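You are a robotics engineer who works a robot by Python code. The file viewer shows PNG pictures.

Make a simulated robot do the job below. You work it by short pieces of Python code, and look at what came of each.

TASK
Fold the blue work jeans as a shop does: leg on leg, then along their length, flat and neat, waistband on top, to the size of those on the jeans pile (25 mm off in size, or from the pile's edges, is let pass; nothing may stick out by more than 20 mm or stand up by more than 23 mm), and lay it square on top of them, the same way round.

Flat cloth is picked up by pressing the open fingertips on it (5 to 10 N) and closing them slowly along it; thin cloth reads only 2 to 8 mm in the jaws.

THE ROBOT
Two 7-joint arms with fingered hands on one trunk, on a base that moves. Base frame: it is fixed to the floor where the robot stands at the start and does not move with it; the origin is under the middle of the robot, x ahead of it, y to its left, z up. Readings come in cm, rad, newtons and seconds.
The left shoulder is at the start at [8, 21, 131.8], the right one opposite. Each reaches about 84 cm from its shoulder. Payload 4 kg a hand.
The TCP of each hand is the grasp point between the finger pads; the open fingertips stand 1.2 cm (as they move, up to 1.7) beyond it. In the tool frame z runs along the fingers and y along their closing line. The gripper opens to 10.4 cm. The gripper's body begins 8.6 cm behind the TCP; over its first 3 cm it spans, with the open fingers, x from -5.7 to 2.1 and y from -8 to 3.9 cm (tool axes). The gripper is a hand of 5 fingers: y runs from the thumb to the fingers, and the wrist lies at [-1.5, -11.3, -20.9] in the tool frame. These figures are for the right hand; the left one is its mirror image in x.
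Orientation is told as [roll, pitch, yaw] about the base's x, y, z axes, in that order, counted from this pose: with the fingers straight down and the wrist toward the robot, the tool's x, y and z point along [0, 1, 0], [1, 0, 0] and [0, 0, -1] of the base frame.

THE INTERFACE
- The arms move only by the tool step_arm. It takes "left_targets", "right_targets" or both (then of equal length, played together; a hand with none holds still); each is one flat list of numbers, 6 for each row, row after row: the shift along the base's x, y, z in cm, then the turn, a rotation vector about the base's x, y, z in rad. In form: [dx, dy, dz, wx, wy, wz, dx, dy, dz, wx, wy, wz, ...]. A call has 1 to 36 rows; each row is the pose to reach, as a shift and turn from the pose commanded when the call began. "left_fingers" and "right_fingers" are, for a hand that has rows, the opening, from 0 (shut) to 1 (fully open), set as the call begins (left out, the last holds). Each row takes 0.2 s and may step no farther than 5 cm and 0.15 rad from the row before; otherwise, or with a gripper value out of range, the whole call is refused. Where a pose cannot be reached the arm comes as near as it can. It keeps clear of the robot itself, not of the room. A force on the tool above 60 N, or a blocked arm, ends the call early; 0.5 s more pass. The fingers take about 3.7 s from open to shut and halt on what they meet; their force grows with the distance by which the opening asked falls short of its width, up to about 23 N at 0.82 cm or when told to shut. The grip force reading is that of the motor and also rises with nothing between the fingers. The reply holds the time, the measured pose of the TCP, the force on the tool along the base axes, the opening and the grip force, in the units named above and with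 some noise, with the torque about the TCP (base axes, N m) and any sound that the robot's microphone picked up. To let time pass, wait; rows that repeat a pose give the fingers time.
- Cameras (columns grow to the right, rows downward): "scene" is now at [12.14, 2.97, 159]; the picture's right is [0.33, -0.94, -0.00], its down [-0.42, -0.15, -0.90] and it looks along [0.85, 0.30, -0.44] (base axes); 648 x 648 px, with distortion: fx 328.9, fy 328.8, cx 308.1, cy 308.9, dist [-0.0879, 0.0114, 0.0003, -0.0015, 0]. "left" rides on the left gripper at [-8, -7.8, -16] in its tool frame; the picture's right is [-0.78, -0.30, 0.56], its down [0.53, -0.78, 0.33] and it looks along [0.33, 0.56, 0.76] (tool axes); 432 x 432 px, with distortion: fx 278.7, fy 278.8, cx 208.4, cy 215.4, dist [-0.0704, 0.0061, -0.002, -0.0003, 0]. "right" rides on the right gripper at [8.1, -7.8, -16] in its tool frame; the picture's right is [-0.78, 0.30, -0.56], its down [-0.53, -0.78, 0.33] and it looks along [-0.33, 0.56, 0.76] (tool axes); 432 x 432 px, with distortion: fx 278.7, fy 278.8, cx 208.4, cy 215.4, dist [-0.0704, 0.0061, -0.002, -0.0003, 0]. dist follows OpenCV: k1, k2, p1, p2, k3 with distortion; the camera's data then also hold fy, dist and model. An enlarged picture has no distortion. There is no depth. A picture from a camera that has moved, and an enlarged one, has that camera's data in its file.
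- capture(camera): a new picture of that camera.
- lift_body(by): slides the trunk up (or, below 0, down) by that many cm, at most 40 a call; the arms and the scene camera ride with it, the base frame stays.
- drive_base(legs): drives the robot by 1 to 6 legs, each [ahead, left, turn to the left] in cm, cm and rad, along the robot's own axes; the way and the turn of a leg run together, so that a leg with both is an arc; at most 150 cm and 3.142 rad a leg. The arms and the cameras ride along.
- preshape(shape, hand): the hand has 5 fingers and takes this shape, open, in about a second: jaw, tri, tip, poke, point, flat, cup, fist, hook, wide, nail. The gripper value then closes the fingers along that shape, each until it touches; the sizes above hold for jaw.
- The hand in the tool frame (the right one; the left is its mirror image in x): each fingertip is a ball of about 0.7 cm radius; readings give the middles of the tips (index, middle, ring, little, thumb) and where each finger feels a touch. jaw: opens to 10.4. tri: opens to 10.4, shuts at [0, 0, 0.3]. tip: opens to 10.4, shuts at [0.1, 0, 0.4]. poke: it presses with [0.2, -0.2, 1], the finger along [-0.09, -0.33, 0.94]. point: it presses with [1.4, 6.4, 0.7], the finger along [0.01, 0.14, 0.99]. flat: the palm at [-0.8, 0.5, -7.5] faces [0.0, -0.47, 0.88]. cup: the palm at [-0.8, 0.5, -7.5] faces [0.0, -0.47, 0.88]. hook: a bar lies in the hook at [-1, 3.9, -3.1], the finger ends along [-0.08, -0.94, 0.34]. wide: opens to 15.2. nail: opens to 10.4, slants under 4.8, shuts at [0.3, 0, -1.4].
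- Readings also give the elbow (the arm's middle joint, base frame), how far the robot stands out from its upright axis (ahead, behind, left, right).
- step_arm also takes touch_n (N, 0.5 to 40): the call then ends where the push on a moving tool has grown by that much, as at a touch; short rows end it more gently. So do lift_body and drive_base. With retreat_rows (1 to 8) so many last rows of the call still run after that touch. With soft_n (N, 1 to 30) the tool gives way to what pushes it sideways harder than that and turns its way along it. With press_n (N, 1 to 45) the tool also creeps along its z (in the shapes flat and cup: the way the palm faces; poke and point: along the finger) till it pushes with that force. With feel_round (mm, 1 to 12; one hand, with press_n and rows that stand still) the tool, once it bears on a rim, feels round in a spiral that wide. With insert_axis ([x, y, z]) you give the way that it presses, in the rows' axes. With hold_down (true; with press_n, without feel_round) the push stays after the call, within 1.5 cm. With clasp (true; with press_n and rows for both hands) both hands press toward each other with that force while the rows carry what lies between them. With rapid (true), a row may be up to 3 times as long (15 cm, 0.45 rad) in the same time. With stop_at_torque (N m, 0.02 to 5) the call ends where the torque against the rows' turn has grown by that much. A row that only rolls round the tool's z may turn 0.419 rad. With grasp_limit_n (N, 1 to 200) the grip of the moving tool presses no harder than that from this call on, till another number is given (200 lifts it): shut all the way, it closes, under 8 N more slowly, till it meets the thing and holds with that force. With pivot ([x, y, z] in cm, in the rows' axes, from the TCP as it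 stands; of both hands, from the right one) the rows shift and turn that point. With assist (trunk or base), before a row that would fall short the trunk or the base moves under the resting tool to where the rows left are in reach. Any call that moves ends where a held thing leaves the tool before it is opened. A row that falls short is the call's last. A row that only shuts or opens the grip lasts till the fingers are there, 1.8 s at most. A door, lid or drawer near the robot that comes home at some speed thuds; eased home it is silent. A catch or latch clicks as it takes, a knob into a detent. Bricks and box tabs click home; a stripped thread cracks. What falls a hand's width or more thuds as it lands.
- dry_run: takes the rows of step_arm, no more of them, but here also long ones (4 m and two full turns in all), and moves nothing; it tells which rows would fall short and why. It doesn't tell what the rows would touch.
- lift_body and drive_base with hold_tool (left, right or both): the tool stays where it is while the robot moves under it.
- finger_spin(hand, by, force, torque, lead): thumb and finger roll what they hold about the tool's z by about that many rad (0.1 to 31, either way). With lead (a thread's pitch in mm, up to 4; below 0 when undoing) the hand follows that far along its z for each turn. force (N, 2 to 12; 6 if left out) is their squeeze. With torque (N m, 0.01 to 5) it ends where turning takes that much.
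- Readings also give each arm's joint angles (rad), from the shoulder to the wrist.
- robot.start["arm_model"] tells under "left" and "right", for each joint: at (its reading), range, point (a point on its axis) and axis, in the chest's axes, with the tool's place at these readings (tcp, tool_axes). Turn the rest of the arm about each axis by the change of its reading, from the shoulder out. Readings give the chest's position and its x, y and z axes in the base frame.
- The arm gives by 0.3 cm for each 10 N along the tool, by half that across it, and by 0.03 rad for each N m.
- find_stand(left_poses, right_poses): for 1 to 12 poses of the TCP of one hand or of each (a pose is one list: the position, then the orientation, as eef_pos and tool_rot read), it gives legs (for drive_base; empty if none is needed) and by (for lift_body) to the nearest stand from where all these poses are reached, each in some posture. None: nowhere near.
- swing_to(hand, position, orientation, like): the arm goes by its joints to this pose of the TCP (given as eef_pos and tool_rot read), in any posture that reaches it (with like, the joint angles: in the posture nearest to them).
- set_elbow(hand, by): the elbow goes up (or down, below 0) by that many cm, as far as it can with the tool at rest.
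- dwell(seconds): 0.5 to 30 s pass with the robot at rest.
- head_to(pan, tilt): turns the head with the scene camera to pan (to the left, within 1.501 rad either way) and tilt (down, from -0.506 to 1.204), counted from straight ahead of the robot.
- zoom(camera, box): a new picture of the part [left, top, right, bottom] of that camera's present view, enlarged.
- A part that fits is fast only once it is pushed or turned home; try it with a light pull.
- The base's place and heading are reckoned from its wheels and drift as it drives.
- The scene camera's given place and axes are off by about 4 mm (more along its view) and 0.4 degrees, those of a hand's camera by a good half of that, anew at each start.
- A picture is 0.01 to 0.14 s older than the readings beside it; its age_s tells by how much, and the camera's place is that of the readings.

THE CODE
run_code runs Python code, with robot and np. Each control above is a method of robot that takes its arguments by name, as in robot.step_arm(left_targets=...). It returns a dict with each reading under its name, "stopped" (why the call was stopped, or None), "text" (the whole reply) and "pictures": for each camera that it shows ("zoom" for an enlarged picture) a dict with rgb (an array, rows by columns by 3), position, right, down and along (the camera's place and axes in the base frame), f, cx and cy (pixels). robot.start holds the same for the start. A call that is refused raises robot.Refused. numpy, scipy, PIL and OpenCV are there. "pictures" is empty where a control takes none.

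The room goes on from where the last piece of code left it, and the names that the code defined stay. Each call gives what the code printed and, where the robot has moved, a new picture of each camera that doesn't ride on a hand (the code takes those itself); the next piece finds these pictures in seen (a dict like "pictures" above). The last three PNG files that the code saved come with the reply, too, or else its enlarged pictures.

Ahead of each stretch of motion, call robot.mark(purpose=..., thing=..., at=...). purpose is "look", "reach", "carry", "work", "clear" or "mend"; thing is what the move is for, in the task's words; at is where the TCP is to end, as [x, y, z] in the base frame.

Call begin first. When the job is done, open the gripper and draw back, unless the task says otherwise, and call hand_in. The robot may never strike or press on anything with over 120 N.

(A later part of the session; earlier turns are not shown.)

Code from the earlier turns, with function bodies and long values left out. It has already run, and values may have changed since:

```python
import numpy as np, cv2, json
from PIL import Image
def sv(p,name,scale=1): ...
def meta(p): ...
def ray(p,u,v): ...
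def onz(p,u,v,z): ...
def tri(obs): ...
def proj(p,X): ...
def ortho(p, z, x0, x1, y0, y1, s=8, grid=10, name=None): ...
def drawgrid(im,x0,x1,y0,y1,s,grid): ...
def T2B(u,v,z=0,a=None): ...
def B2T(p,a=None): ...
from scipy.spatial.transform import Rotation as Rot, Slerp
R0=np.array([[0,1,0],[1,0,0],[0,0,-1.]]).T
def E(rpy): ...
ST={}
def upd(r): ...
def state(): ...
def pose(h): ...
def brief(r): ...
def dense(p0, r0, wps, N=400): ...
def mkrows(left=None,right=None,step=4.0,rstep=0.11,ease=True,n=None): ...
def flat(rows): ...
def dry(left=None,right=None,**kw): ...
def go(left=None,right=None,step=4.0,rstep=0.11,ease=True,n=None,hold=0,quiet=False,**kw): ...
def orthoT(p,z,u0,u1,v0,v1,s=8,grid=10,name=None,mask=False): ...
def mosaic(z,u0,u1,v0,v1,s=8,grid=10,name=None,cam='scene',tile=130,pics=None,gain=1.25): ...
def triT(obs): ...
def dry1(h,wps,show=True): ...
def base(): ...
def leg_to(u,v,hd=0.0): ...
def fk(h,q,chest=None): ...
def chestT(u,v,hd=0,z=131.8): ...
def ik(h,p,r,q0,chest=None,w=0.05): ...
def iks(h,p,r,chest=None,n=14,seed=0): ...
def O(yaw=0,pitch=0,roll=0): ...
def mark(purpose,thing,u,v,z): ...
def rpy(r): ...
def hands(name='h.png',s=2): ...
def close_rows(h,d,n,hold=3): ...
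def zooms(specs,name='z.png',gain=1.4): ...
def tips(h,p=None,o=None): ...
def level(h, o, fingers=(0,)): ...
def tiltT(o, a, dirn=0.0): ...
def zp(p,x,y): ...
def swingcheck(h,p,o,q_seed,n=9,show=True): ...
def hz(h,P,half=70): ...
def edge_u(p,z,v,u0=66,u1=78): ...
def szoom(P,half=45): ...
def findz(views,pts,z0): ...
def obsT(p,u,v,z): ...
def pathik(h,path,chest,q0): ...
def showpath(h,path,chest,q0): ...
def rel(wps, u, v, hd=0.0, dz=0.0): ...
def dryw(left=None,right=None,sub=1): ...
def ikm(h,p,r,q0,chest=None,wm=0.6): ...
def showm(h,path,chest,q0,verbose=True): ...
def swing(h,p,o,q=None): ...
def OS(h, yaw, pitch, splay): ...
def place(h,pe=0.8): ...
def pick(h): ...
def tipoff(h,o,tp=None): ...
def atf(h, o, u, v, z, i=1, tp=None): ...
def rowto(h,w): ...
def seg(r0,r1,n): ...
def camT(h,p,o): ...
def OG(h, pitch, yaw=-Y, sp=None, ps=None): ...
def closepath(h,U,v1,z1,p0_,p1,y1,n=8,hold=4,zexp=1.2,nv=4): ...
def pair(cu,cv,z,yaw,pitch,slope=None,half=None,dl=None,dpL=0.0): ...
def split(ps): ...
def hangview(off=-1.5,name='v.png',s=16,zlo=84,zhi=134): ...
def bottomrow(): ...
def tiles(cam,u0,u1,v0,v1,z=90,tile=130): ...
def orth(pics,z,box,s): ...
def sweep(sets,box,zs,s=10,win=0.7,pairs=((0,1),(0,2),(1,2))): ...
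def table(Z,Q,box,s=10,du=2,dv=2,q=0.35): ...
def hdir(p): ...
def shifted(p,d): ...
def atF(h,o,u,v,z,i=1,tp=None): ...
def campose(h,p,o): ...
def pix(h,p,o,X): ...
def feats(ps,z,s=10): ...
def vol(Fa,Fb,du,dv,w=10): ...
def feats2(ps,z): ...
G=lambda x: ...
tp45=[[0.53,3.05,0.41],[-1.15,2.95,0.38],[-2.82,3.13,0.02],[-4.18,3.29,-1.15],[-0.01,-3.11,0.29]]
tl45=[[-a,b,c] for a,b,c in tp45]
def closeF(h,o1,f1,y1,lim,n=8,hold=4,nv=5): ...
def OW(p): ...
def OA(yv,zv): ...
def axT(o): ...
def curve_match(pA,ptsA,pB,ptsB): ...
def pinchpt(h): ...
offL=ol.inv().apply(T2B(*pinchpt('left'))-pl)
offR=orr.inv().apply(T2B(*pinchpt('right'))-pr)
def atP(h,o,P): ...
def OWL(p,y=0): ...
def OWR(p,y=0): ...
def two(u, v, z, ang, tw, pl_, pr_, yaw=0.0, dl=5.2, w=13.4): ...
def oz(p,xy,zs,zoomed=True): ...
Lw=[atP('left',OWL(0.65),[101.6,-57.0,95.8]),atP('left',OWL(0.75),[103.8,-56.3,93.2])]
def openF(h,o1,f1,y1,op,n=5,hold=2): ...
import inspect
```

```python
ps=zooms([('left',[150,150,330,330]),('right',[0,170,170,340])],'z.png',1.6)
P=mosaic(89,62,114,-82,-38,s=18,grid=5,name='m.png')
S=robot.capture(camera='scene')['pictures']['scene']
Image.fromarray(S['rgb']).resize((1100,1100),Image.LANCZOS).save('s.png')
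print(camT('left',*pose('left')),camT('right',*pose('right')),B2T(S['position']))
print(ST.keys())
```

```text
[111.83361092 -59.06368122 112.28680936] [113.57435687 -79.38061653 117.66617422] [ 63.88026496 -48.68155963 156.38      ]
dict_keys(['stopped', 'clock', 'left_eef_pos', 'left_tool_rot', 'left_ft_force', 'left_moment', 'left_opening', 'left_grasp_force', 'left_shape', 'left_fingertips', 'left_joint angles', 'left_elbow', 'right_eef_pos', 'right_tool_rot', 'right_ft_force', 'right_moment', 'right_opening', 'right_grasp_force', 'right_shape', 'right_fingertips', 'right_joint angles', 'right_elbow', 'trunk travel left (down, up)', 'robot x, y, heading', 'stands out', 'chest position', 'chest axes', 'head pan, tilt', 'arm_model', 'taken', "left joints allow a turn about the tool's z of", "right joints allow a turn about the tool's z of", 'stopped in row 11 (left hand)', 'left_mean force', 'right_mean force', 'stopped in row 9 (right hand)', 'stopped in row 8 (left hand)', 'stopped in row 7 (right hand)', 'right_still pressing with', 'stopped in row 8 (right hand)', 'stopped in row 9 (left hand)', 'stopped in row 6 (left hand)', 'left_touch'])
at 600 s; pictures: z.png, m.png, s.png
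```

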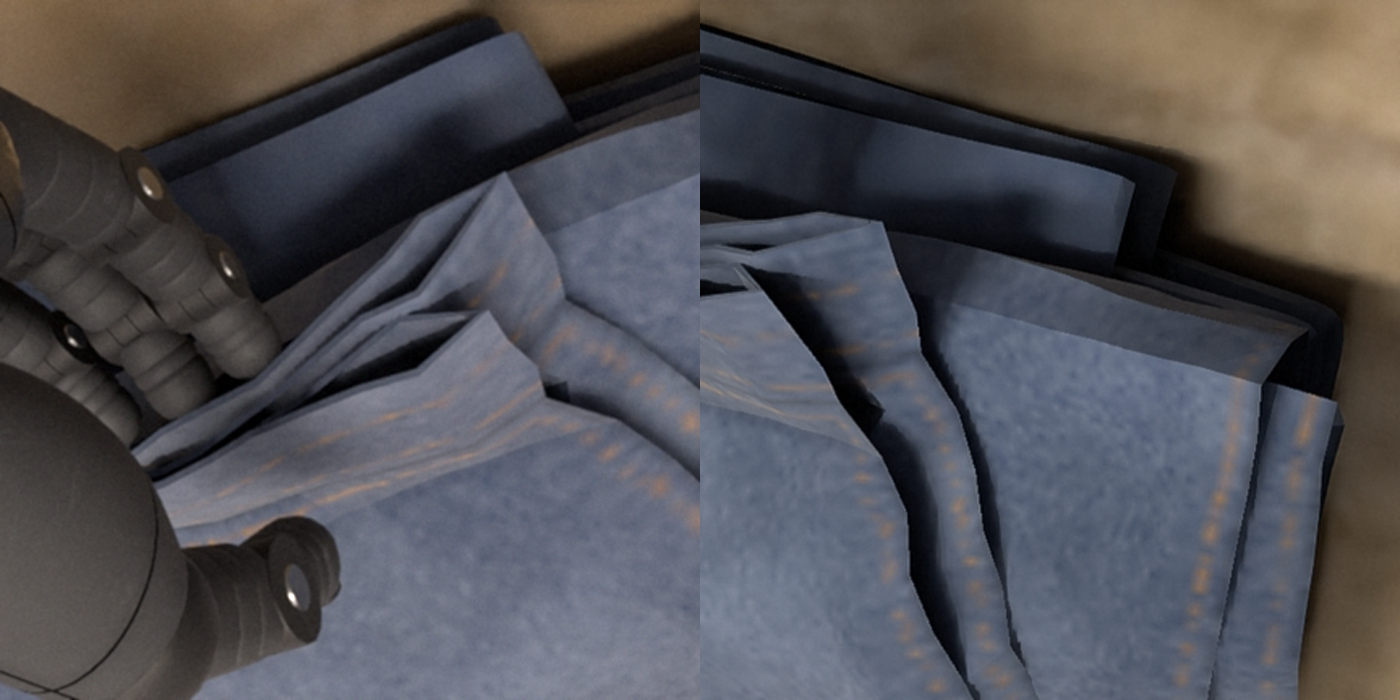

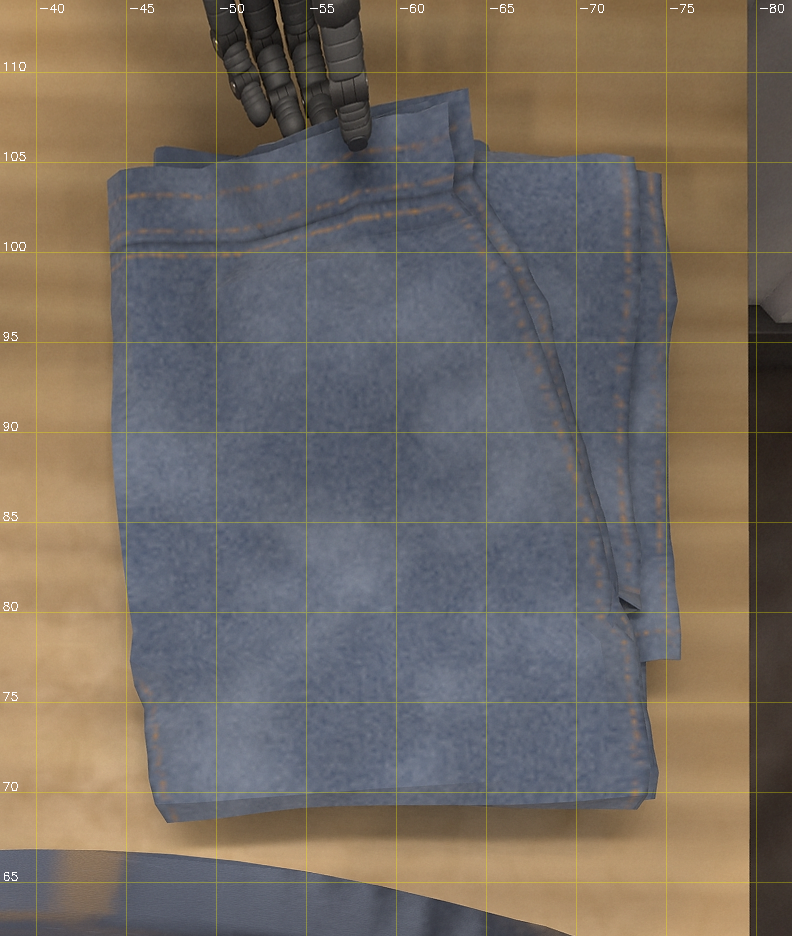

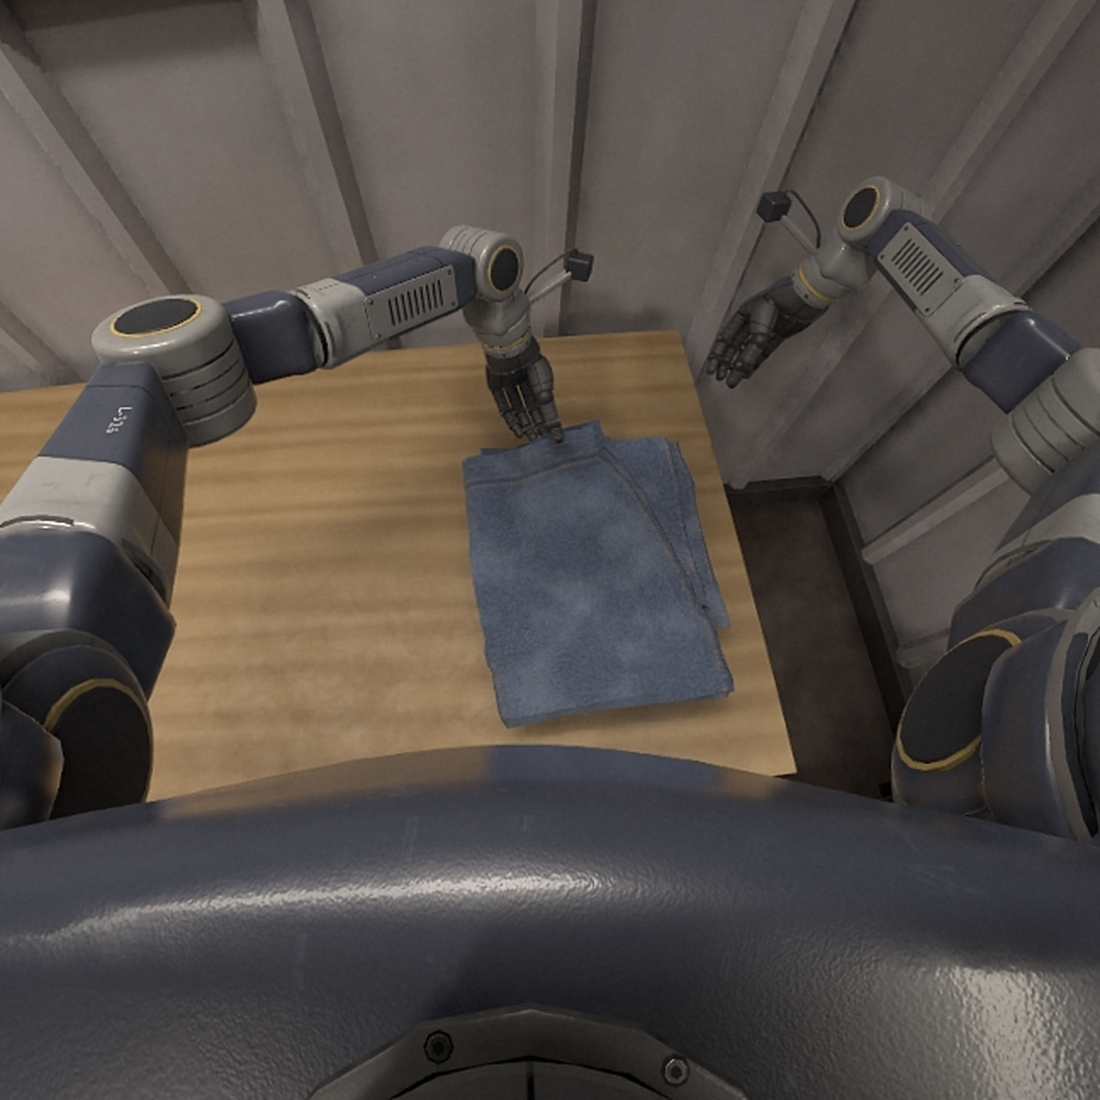

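```python
pl,pr=ps
print('low corner',triT([zp(pl,505,173),zp(pr,183,222)]))
print('low 2nd',triT([zp(pl,430,212),zp(pr,122,213)]))
print('up corner',triT([zp(pl,490,312),zp(pr,45,265)]))
print('wb base',triT([zp(pl,563,297),zp(pr,221,350)]))
print('pile corner',triT([zp(pl,520,33),zp(pr,432,182)]))
for xy in [(280,350),(230,395),(150,440),(135,455),(160,480)]:
    print(xy,oz(pl,xy,[92,93,94,95]))
print('knee edge', oz(pl,(275,295),[88.5,89.5,90.5]),oz(pl,(360,240),[88.5,89.5,90.5]))
ps2=zooms([('left',[160,205,250,295]),('scene',[270,225,370,285])],'z.png',1.9)
print(ST['left_touch'])
```

```text
low corner (array([106.01, -62.72,  92.91]), [0.01, 0.01])
low 2nd (array([105.84, -61.17,  92.9 ]), [0.0, 0.0])
up corner (array([104.74, -61.26,  95.24]), [0.22, 0.22])
wb base (array([102.5 , -63.29,  91.32]), [0.03, 0.03])
pile corner (array([107.09, -65.54,  85.89]), [0.01, 0.01])
(280, 350) [[104.1, -57.4, 92.0], [104.4, -57.5, 93.0], [104.8, -57.6, 94.0], [105.2, -57.7, 95.0]]
(230, 395) [[103.6, -56.1, 92.0], [104.0, -56.2, 93.0], [104.4, -56.4, 94.0], [104.8, -56.5, 95.0]]
(150, 440) [[103.3, -54.2, 92.0], [103.7, -54.4, 93.0], [104.1, -54.6, 94.0], [104.5, -54.9, 95.0]]
(135, 455) [[103.1, -53.7, 92.0], [103.5, -54.0, 93.0], [104.0, -54.3, 94.0], [104.4, -54.5, 95.0]]
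(160, 480) [[102.4, -54.0, 92.0], [102.8, -54.2, 93.0], [103.3, -54.5, 94.0], [103.8, -54.7, 95.0]]
knee edge [[104.1, -57.6, 88.5], [104.4, -57.6, 89.5], [104.7, -57.7, 90.5]] [[104.5, -59.9, 88.5], [104.8, -59.9, 89.5], [105.1, -59.8, 90.5]]
[None, [1.3, 5.4, -0.3], None, None, None]
at 600 s; pictures: z.png
```

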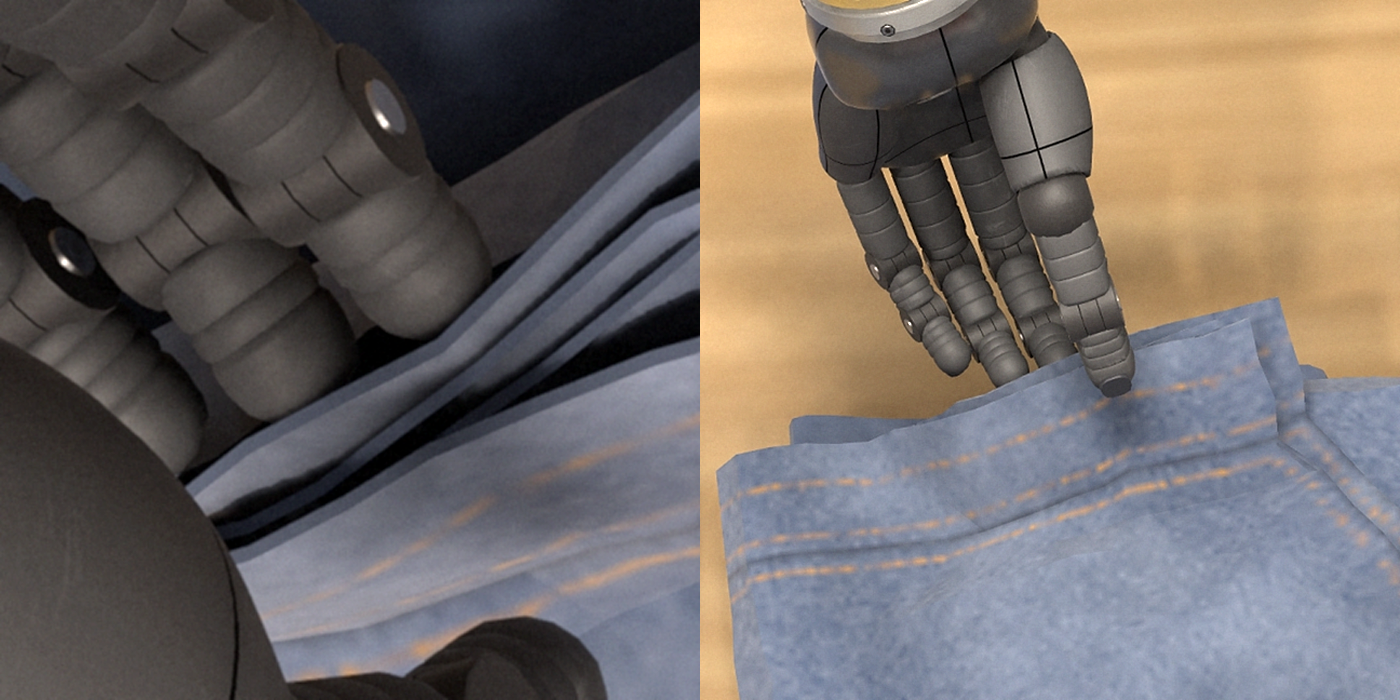

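```python
box=(86,108,-78,-42)
zs=np.arange(87.8,95.6,0.1)
SL=tiles('left',*box,tile=110);SR=tiles('right',*box,tile=110);SS=tiles('scene',*box,tile=110)
FL=[feats(SL,z) for z in zs];FR=[feats(SR,z) for z in zs];FS=[feats(SS,z) for z in zs]
C=vol(FL,FS,2,-4,w=8);table(zs[C.argmax(0)],C.max(0),box,q=0.4,du=1.5)
C2=vol(FL,FR,-1,0,w=8);table(zs[C2.argmax(0)],C2.max(0),box,q=0.4,du=1.5)
```

```text
u\v   -44   -46   -48   -50   -52   -54   -56   -58   -60   -62   -64   -66   -68   -70   -72   -74   -76
  106     .     .     .     .     .     .     .  88.5  92.2     .     .     .     .     .     .     .     .
  104     .     .     .     .     .     .     .  87.8  94.7     .     .     .     .     .     .     .     .
  103     .     .     .     .     .     .     .  94.5  94.7     .  91.0  90.8  90.9  91.7     .     .     .
  102     .     .     .     .     .  89.0  89.3  95.4  88.6     .  91.2  90.9  90.9  90.9  90.9     .     .
  100     .     .     .     .     .     .     .  88.2     .  92.2  89.4  91.6  90.9  90.9  90.7     .     .
   98     .     .     .     .     .     .     .  91.4     .  92.2  91.9  91.7  91.2  91.2  91.1     .     .
   97     .     .     .     .  93.4     .     .  91.6  92.1  92.3  92.4  89.0  91.4  91.3  91.2     .     .
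   96     .     .     .     .  90.4     .     .  91.8  92.1  92.3  92.5  91.9  91.5  91.3     .     .     .
   94     .  88.7     .     .  87.8  90.9  91.5  91.8  91.9  92.1  92.3  92.0  91.2     .  90.0     .     .
   92     .  88.6     .     .  87.9  90.7  91.3  91.7  91.6  91.6  92.0  91.9  90.6  90.4  89.3  89.1     .
   91     .     .     .  88.8     .     .     .     .     .  91.2  91.2  91.6  90.8  89.8  89.2  88.8     .
   90     .     .  88.6     .     .     .     .  90.6     .  90.5     .  91.6  90.9  89.5  89.4  88.6     .
   88     .     .  88.6  88.6     .     .     .  90.3  90.3  90.3  90.4     .  90.9  89.5  89.4  88.6     .
  u\v   -44   -46   -48   -50   -52   -54   -56   -58   -60   -62   -64   -66   -68   -70   -72   -74   -76
  106     .     .     .     .     .     .     .     .  87.8  87.8  87.8     .  94.0     .     .     .     .
  104     .     .     .     .     .     .     .     .  88.0  88.1  87.9  89.2  91.1  91.4     .     .     .
  103     .     .     .     .     .     .     .     .  93.7  95.0  88.9  90.5  90.6  90.8  90.7     .     .
  102     .     .     .     .     .     .     .     .  92.8  89.1  90.9  90.7  90.7  90.7  90.7     .     .
  100     .     .     .     .     .     .  88.3  90.5  91.6  92.1  91.3  91.0  90.8  90.8  90.8     .     .
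   98     .     .     .     .     .     .     .  90.5  91.4  92.0  91.9  91.2  91.1  91.0  90.8     .     .
   97     .     .     .     .     .     .     .  90.6     .  92.2  92.3  89.0  91.2  91.1  90.9     .     .
   96     .     .     .     .     .     .  88.4     .  92.9  92.2  92.4  89.3  91.3  91.1     .     .     .
   94     .     .     .     .     .     .     .     .  91.9  92.0  92.2  89.4  89.3     .     .     .     .
   92     .     .     .     .     .     .     .     .     .  91.6  92.0     .  93.8  90.0  91.3  89.4     .
   91     .     .     .     .     .     .     .     .     .  91.0  91.5  91.7  93.4  89.5  91.7  88.9     .
   90     .     .     .     .     .     .     .     .  90.6  90.6  91.0  91.4  93.3  89.3  91.7  88.7     .
   88     .     .     .     .     .     .     .     .     .  90.3     .  91.1  93.1  90.5  88.9  88.6     .
at 600 s; pictures: 1929_zoom.png, 1930_zoom.png, 1931_zoom.png
```

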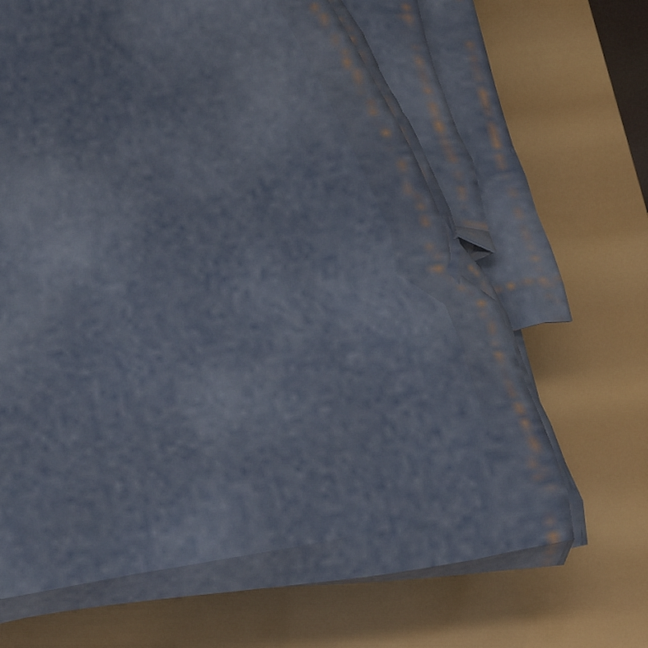

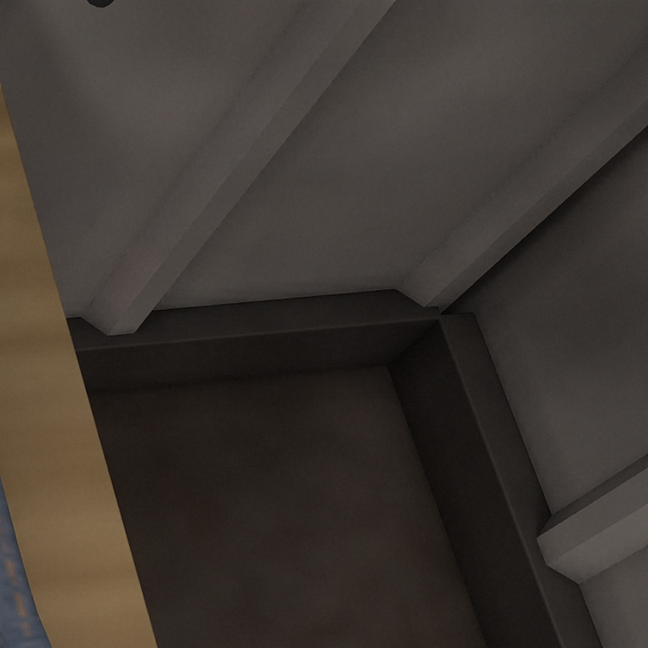

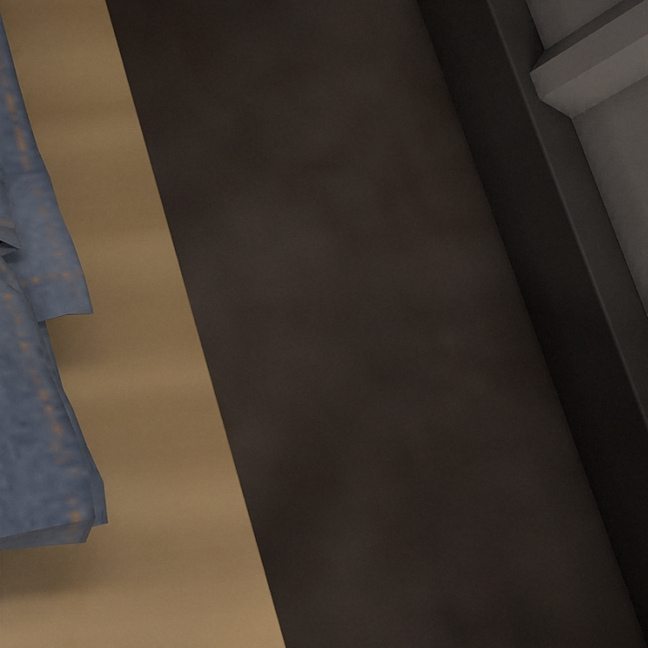

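```python
r=robot.capture(camera='left');print(r['text'][:2500])
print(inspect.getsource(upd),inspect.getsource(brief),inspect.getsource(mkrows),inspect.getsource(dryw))
print(tp45,tl45,offL,offR)
```

```text
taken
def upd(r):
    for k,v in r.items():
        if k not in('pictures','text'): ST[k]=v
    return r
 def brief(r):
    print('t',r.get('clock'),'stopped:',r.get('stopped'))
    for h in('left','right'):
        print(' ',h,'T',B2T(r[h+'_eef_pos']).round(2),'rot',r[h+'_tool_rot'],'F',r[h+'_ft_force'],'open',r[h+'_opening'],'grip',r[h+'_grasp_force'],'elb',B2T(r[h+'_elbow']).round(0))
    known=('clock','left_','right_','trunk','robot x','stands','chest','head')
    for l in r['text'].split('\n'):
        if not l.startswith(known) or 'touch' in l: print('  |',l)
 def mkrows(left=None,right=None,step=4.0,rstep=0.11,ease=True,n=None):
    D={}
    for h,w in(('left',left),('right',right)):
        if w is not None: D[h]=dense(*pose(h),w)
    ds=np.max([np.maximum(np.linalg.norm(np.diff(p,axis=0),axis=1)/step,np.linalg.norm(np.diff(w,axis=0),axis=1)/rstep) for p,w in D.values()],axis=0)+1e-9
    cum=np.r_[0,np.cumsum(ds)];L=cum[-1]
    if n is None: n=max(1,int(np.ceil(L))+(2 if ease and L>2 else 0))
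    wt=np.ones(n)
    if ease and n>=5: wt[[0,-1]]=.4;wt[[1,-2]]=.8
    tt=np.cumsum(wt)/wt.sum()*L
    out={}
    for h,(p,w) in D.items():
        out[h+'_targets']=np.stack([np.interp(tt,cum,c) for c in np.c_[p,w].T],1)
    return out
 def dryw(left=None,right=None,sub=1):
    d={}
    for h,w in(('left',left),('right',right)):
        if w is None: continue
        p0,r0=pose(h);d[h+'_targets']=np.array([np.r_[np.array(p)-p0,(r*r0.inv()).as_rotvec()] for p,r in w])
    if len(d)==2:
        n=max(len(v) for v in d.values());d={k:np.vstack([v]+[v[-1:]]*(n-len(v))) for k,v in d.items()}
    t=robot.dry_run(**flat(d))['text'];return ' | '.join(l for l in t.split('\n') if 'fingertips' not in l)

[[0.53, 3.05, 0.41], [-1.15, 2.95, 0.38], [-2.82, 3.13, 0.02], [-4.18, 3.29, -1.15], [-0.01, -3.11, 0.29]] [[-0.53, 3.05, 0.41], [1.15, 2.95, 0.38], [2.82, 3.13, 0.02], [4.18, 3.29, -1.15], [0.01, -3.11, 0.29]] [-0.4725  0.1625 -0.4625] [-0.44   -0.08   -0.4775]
at 600 s; pictures: none, as the robot has not moved
```

```python
o=OWL(0.6)
w=[atF('left',OWL(0.75),104.4,-55.6,92.15),atF('left',o,103.1,-55.8,92.0)]
print(dryw(left=w))
mark('mend','waistband of the blue work jeans',*B2T(w[-1][0]))
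r=go(left=w,step=0.8,rstep=0.06,hold=1)
print(tips('left').round(2),r.get('left_touch'))
L,R=hands()
ps2=zooms([('left',[150,180,280,310]),('scene',[260,215,380,295])],'z.png',1.8)
```

```text
every row is in reach
t 601.9 stopped: None
  left T [101.8  -56.81  93.74] rot [-0.304, 0.602, -0.082] F [2.0, -1.5, -2.0] open 2.75 grip 0.1 elb [ 92. -22. 125.]
  right T [108.03 -79.01  98.96] rot [0.454, 0.7, -0.208] F [-0.1, 2.4, -2.0] open 5.18 grip 0.0 elb [ 80. -90. 126.]
  | left joints allow a turn about the tool's z of: [1.745, -1.222]
[[103.41 -57.42  92.39]
 [103.11 -55.81  91.95]
 [103.11 -54.12  91.81]
 [103.53 -52.35  92.32]
 [ 99.81 -56.95  94.8 ]] None
at 602 s; pictures: scene, h.png, z.png
```

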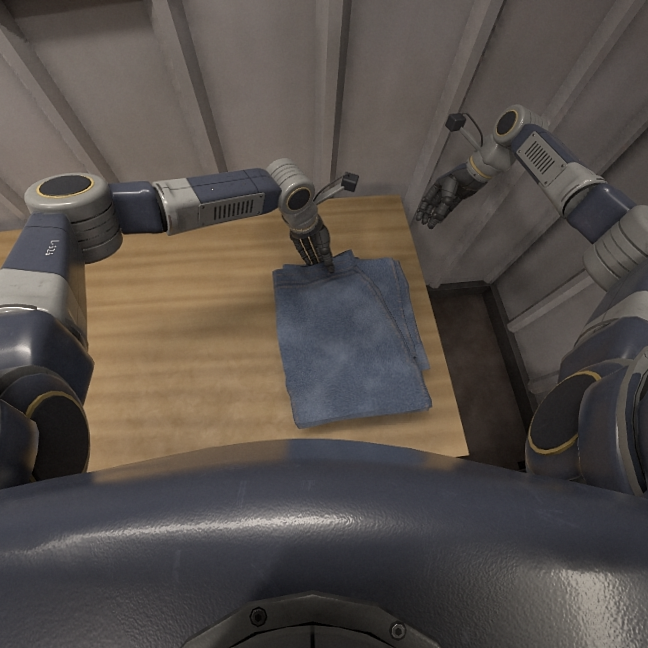

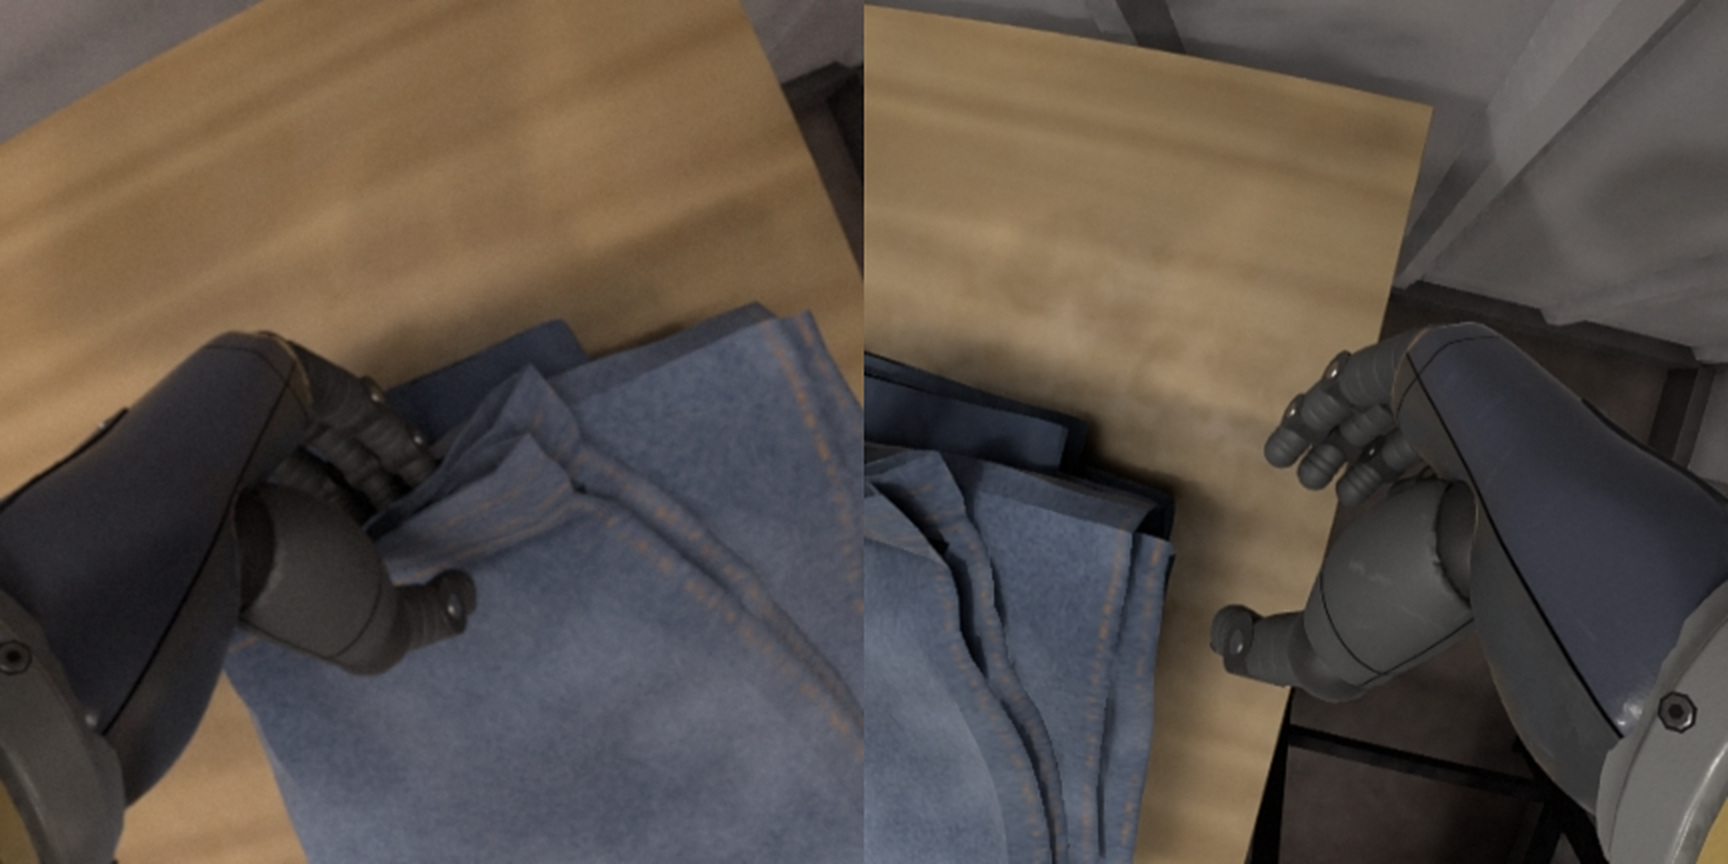

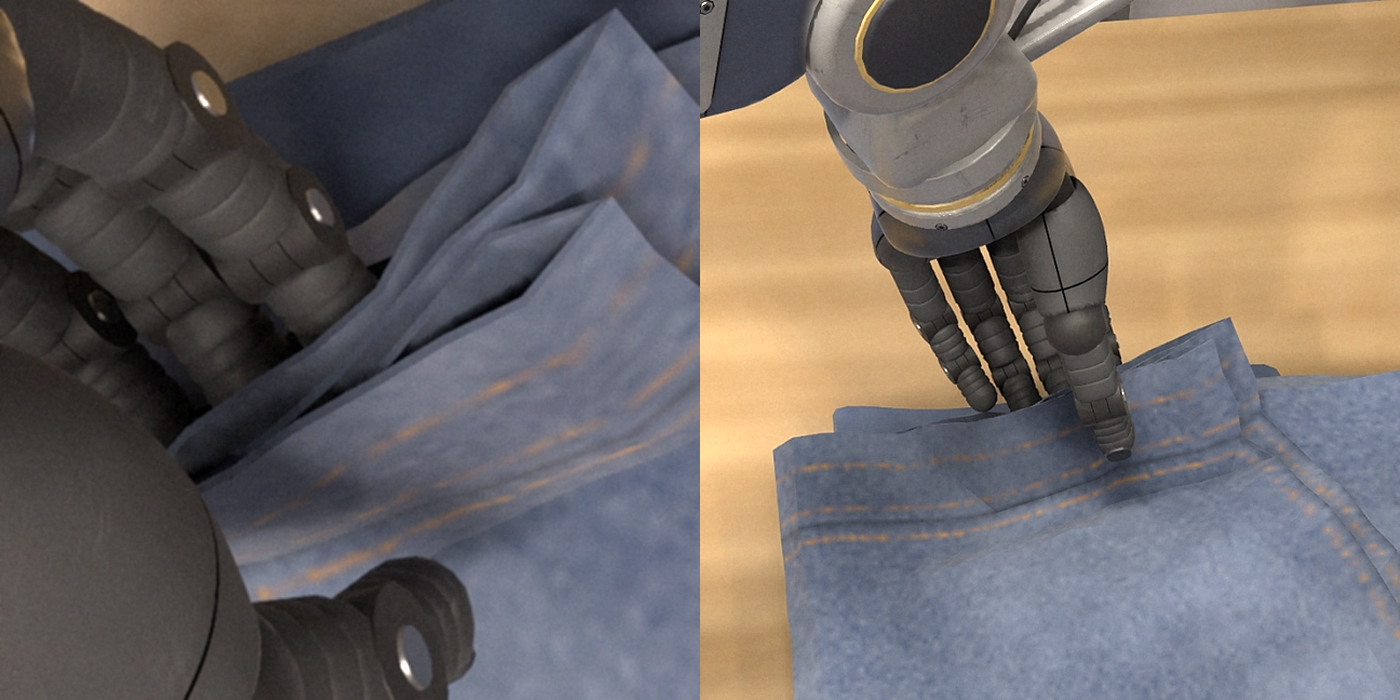

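```python
r=closeF('left',OWL(0.68),(103.15,-55.8,92.2),0.85,9)
print(r.get('left_touch'))
L,R=hands()
ps2=zooms([('left',[150,180,280,310]),('scene',[260,215,380,295])],'z.png',1.8)
```

```text
t 604.4 stopped: None
  left T [102.92 -56.75  93.35] rot [-0.297, 0.681, -0.078] F [2.7, -1.1, 0.2] open 0.0 grip 8.6 elb [ 92. -23. 124.]
  right T [108.03 -79.01  98.96] rot [0.454, 0.7, -0.208] F [-0.1, 2.4, -1.9] open 5.18 grip 0.0 elb [ 80. -90. 126.]
  | left joints allow a turn about the tool's z of: [1.571, -1.047]
[[103.18 -57.51  92.8 ]
 [102.78 -55.87  92.31]
 [102.39 -54.04  92.67]
 [102.82 -52.37  93.24]
 [101.65 -56.98  93.9 ]]
None
at 604 s; pictures: scene, h.png, z.png
```

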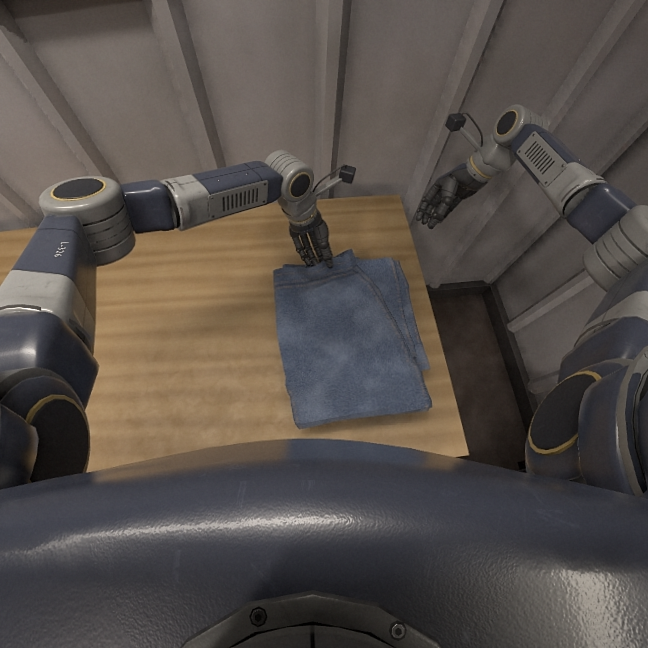

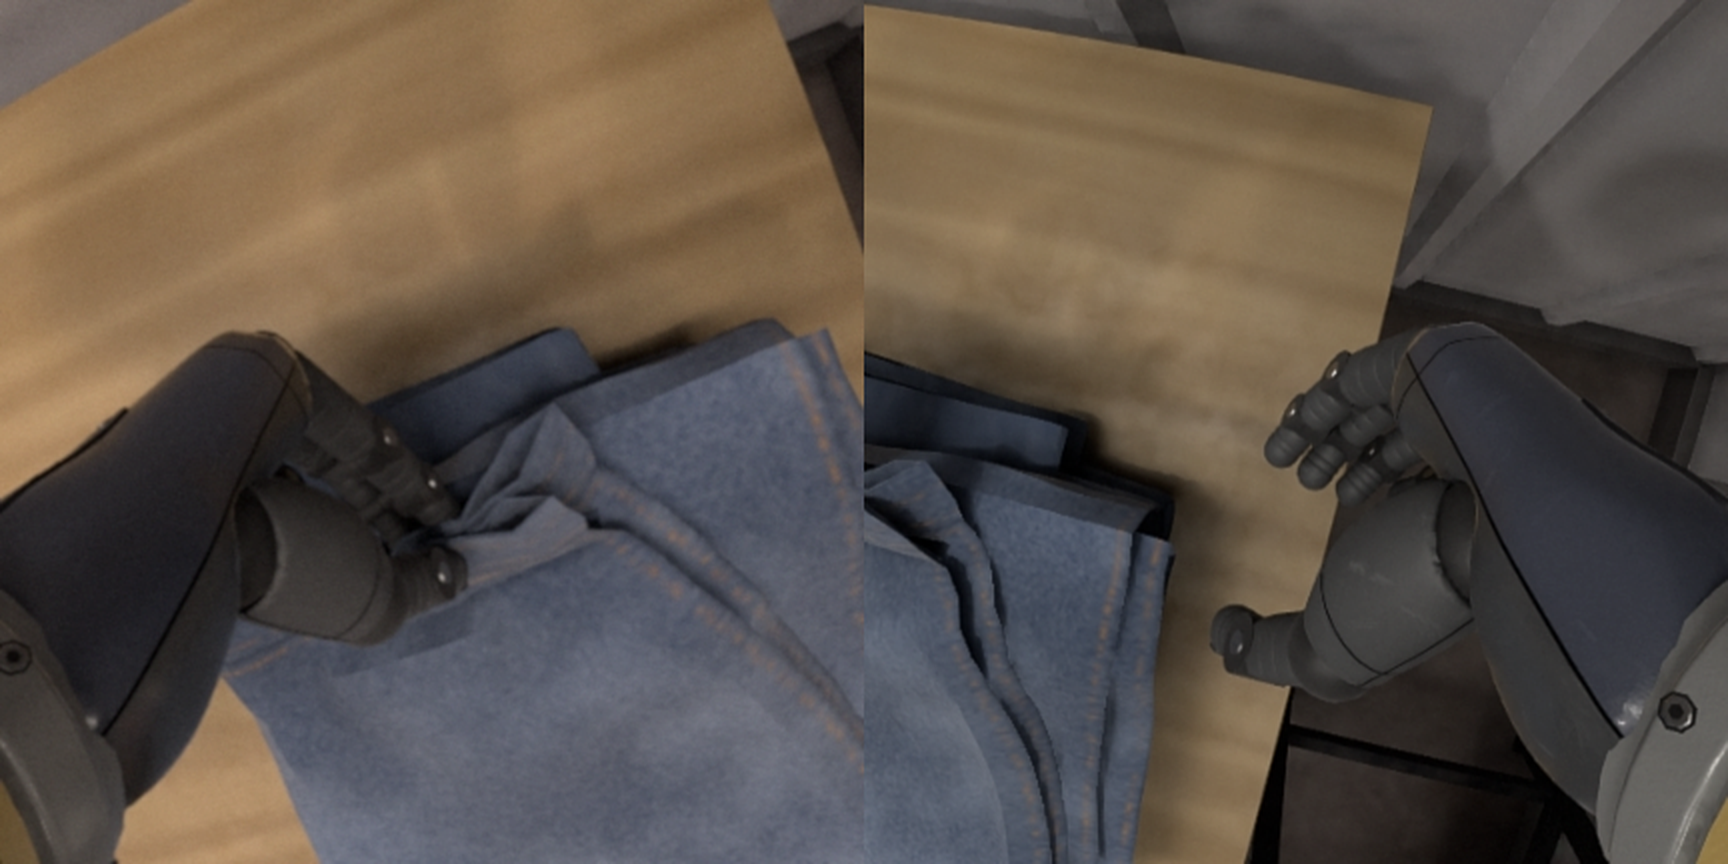

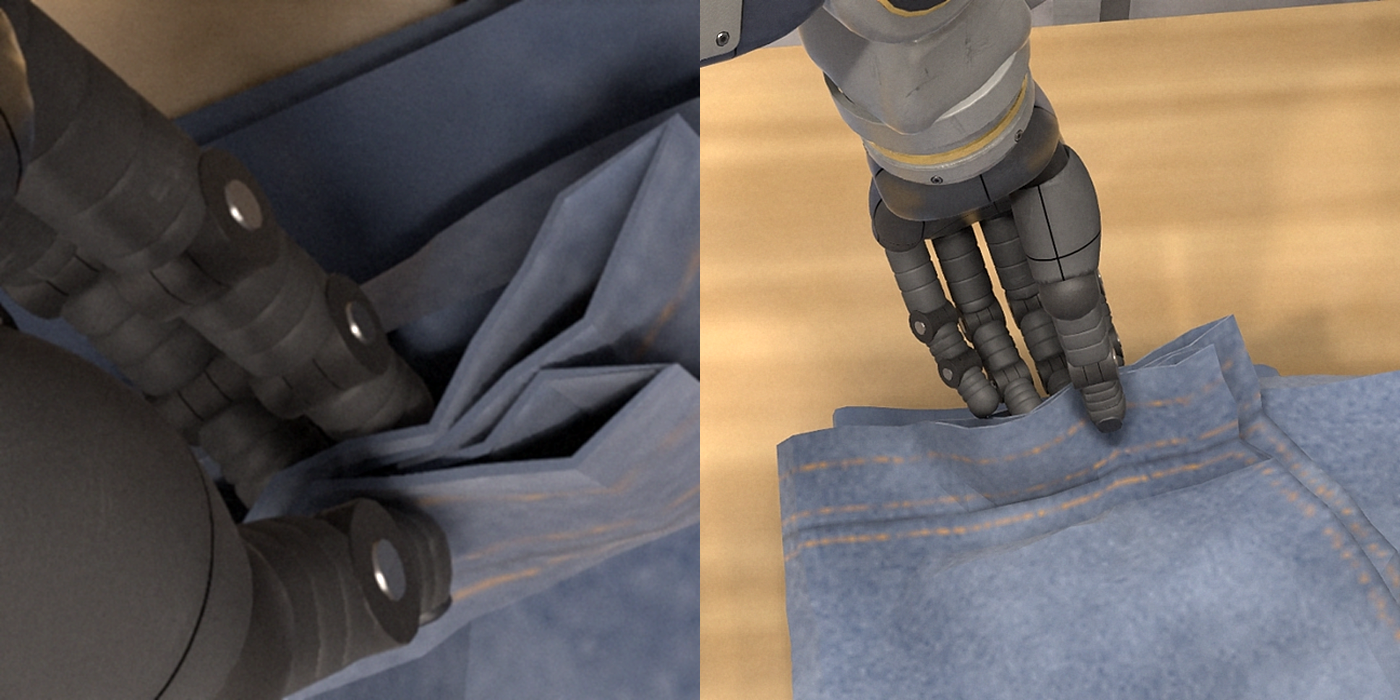

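```python
print(pinchpt('left').round(2))
w=[atP('left',OWL(0.85),(103.3,-57.2,96.0))]
print(dryw(left=w))
mark('mend','waistband of the blue work jeans',*B2T(w[-1][0]))
r=go(left=w,step=1.0,rstep=0.06,hold=1)
print(pinchpt('left').round(2))
L,R=hands()
P=mosaic(89,62,114,-82,-38,s=18,grid=5,name='m.png')
```

```text
[102.32 -56.84  93.23]
every row is in reach
t 605.9 stopped: None
  left T [103.94 -57.21  95.97] rot [-0.295, 0.85, -0.078] F [0.9, -1.5, -2.5] open 0.0 grip 9.4 elb [ 93. -26. 125.]
  right T [108.02 -79.02  98.96] rot [0.454, 0.7, -0.208] F [-0.1, 2.5, -1.8] open 5.18 grip 0.0 elb [ 80. -90. 126.]
  | left joints allow a turn about the tool's z of: [1.396, -0.698]
[103.32 -57.29  95.95]
at 606 s; pictures: scene, h.png, m.png
```

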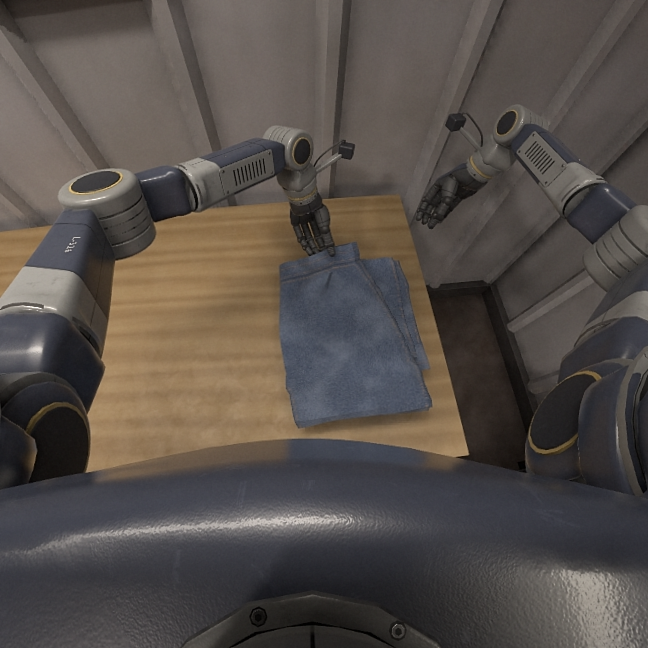

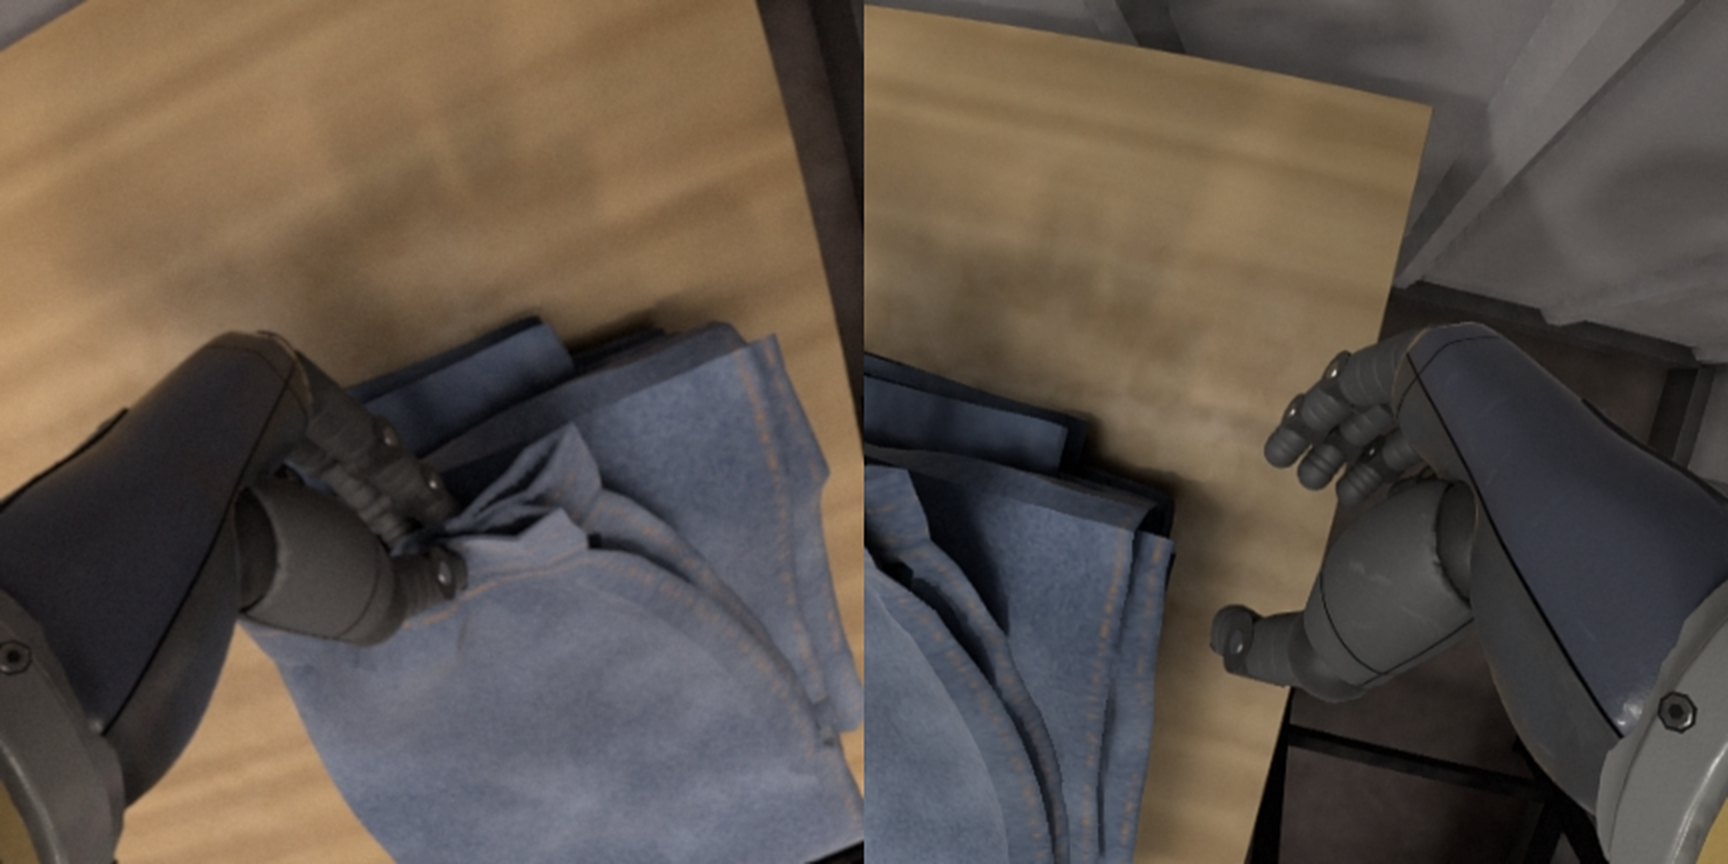

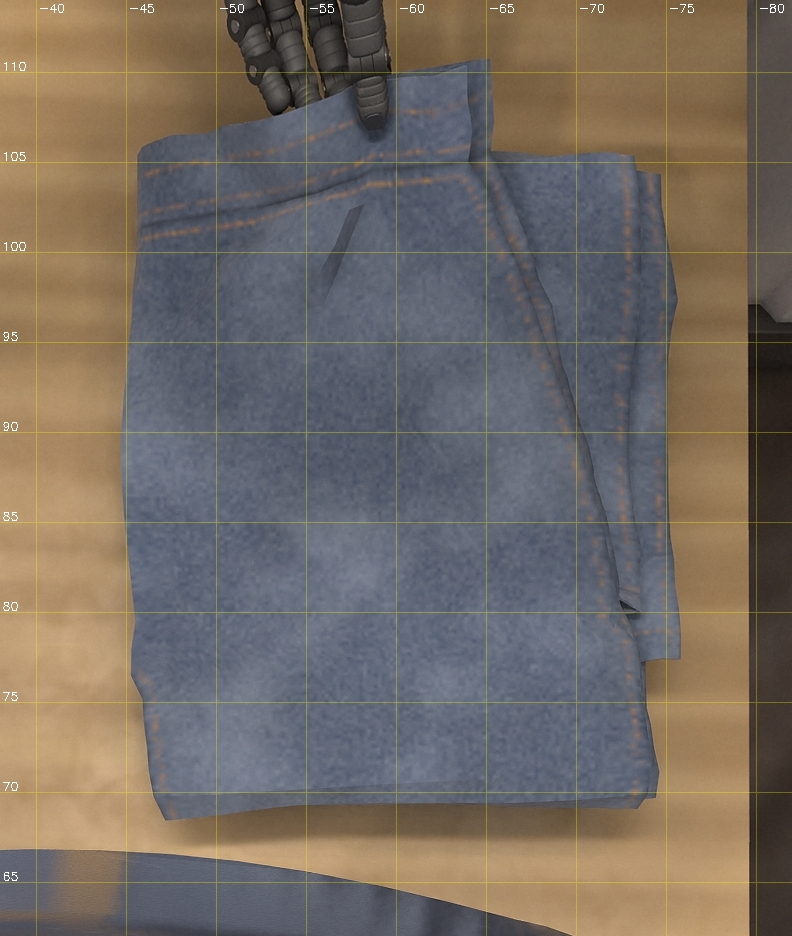

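```python
w=[atP('left',OWL(0.88),(102.9,-57.9,98.3)),atP('left',OWL(0.9,-0.04),(102.7,-59.5,99.0))]
print(dryw(left=w))
mark('mend','waistband of the blue work jeans',*B2T(w[-1][0]))
r=go(left=w,step=1.0,rstep=0.06,hold=1)
print(pinchpt('left').round(2))
L,R=hands()
P=mosaic(89,62,114,-82,-38,s=18,grid=5,name='m.png')
```

```text
every row is in reach
t 607.7 stopped: None
  left T [103.41 -59.59  98.93] rot [-0.3, 0.901, -0.119] F [1.5, -0.2, -1.6] open 0.0 grip 8.9 elb [ 93. -29. 126.]
  right T [108.03 -79.05  98.95] rot [0.454, 0.7, -0.208] F [-0.1, 2.6, -1.9] open 5.18 grip 0.0 elb [ 80. -90. 126.]
  | left joints allow a turn about the tool's z of: [1.396, -0.524]
[102.77 -59.59  98.94]
at 608 s; pictures: scene, h.png, m.png
```

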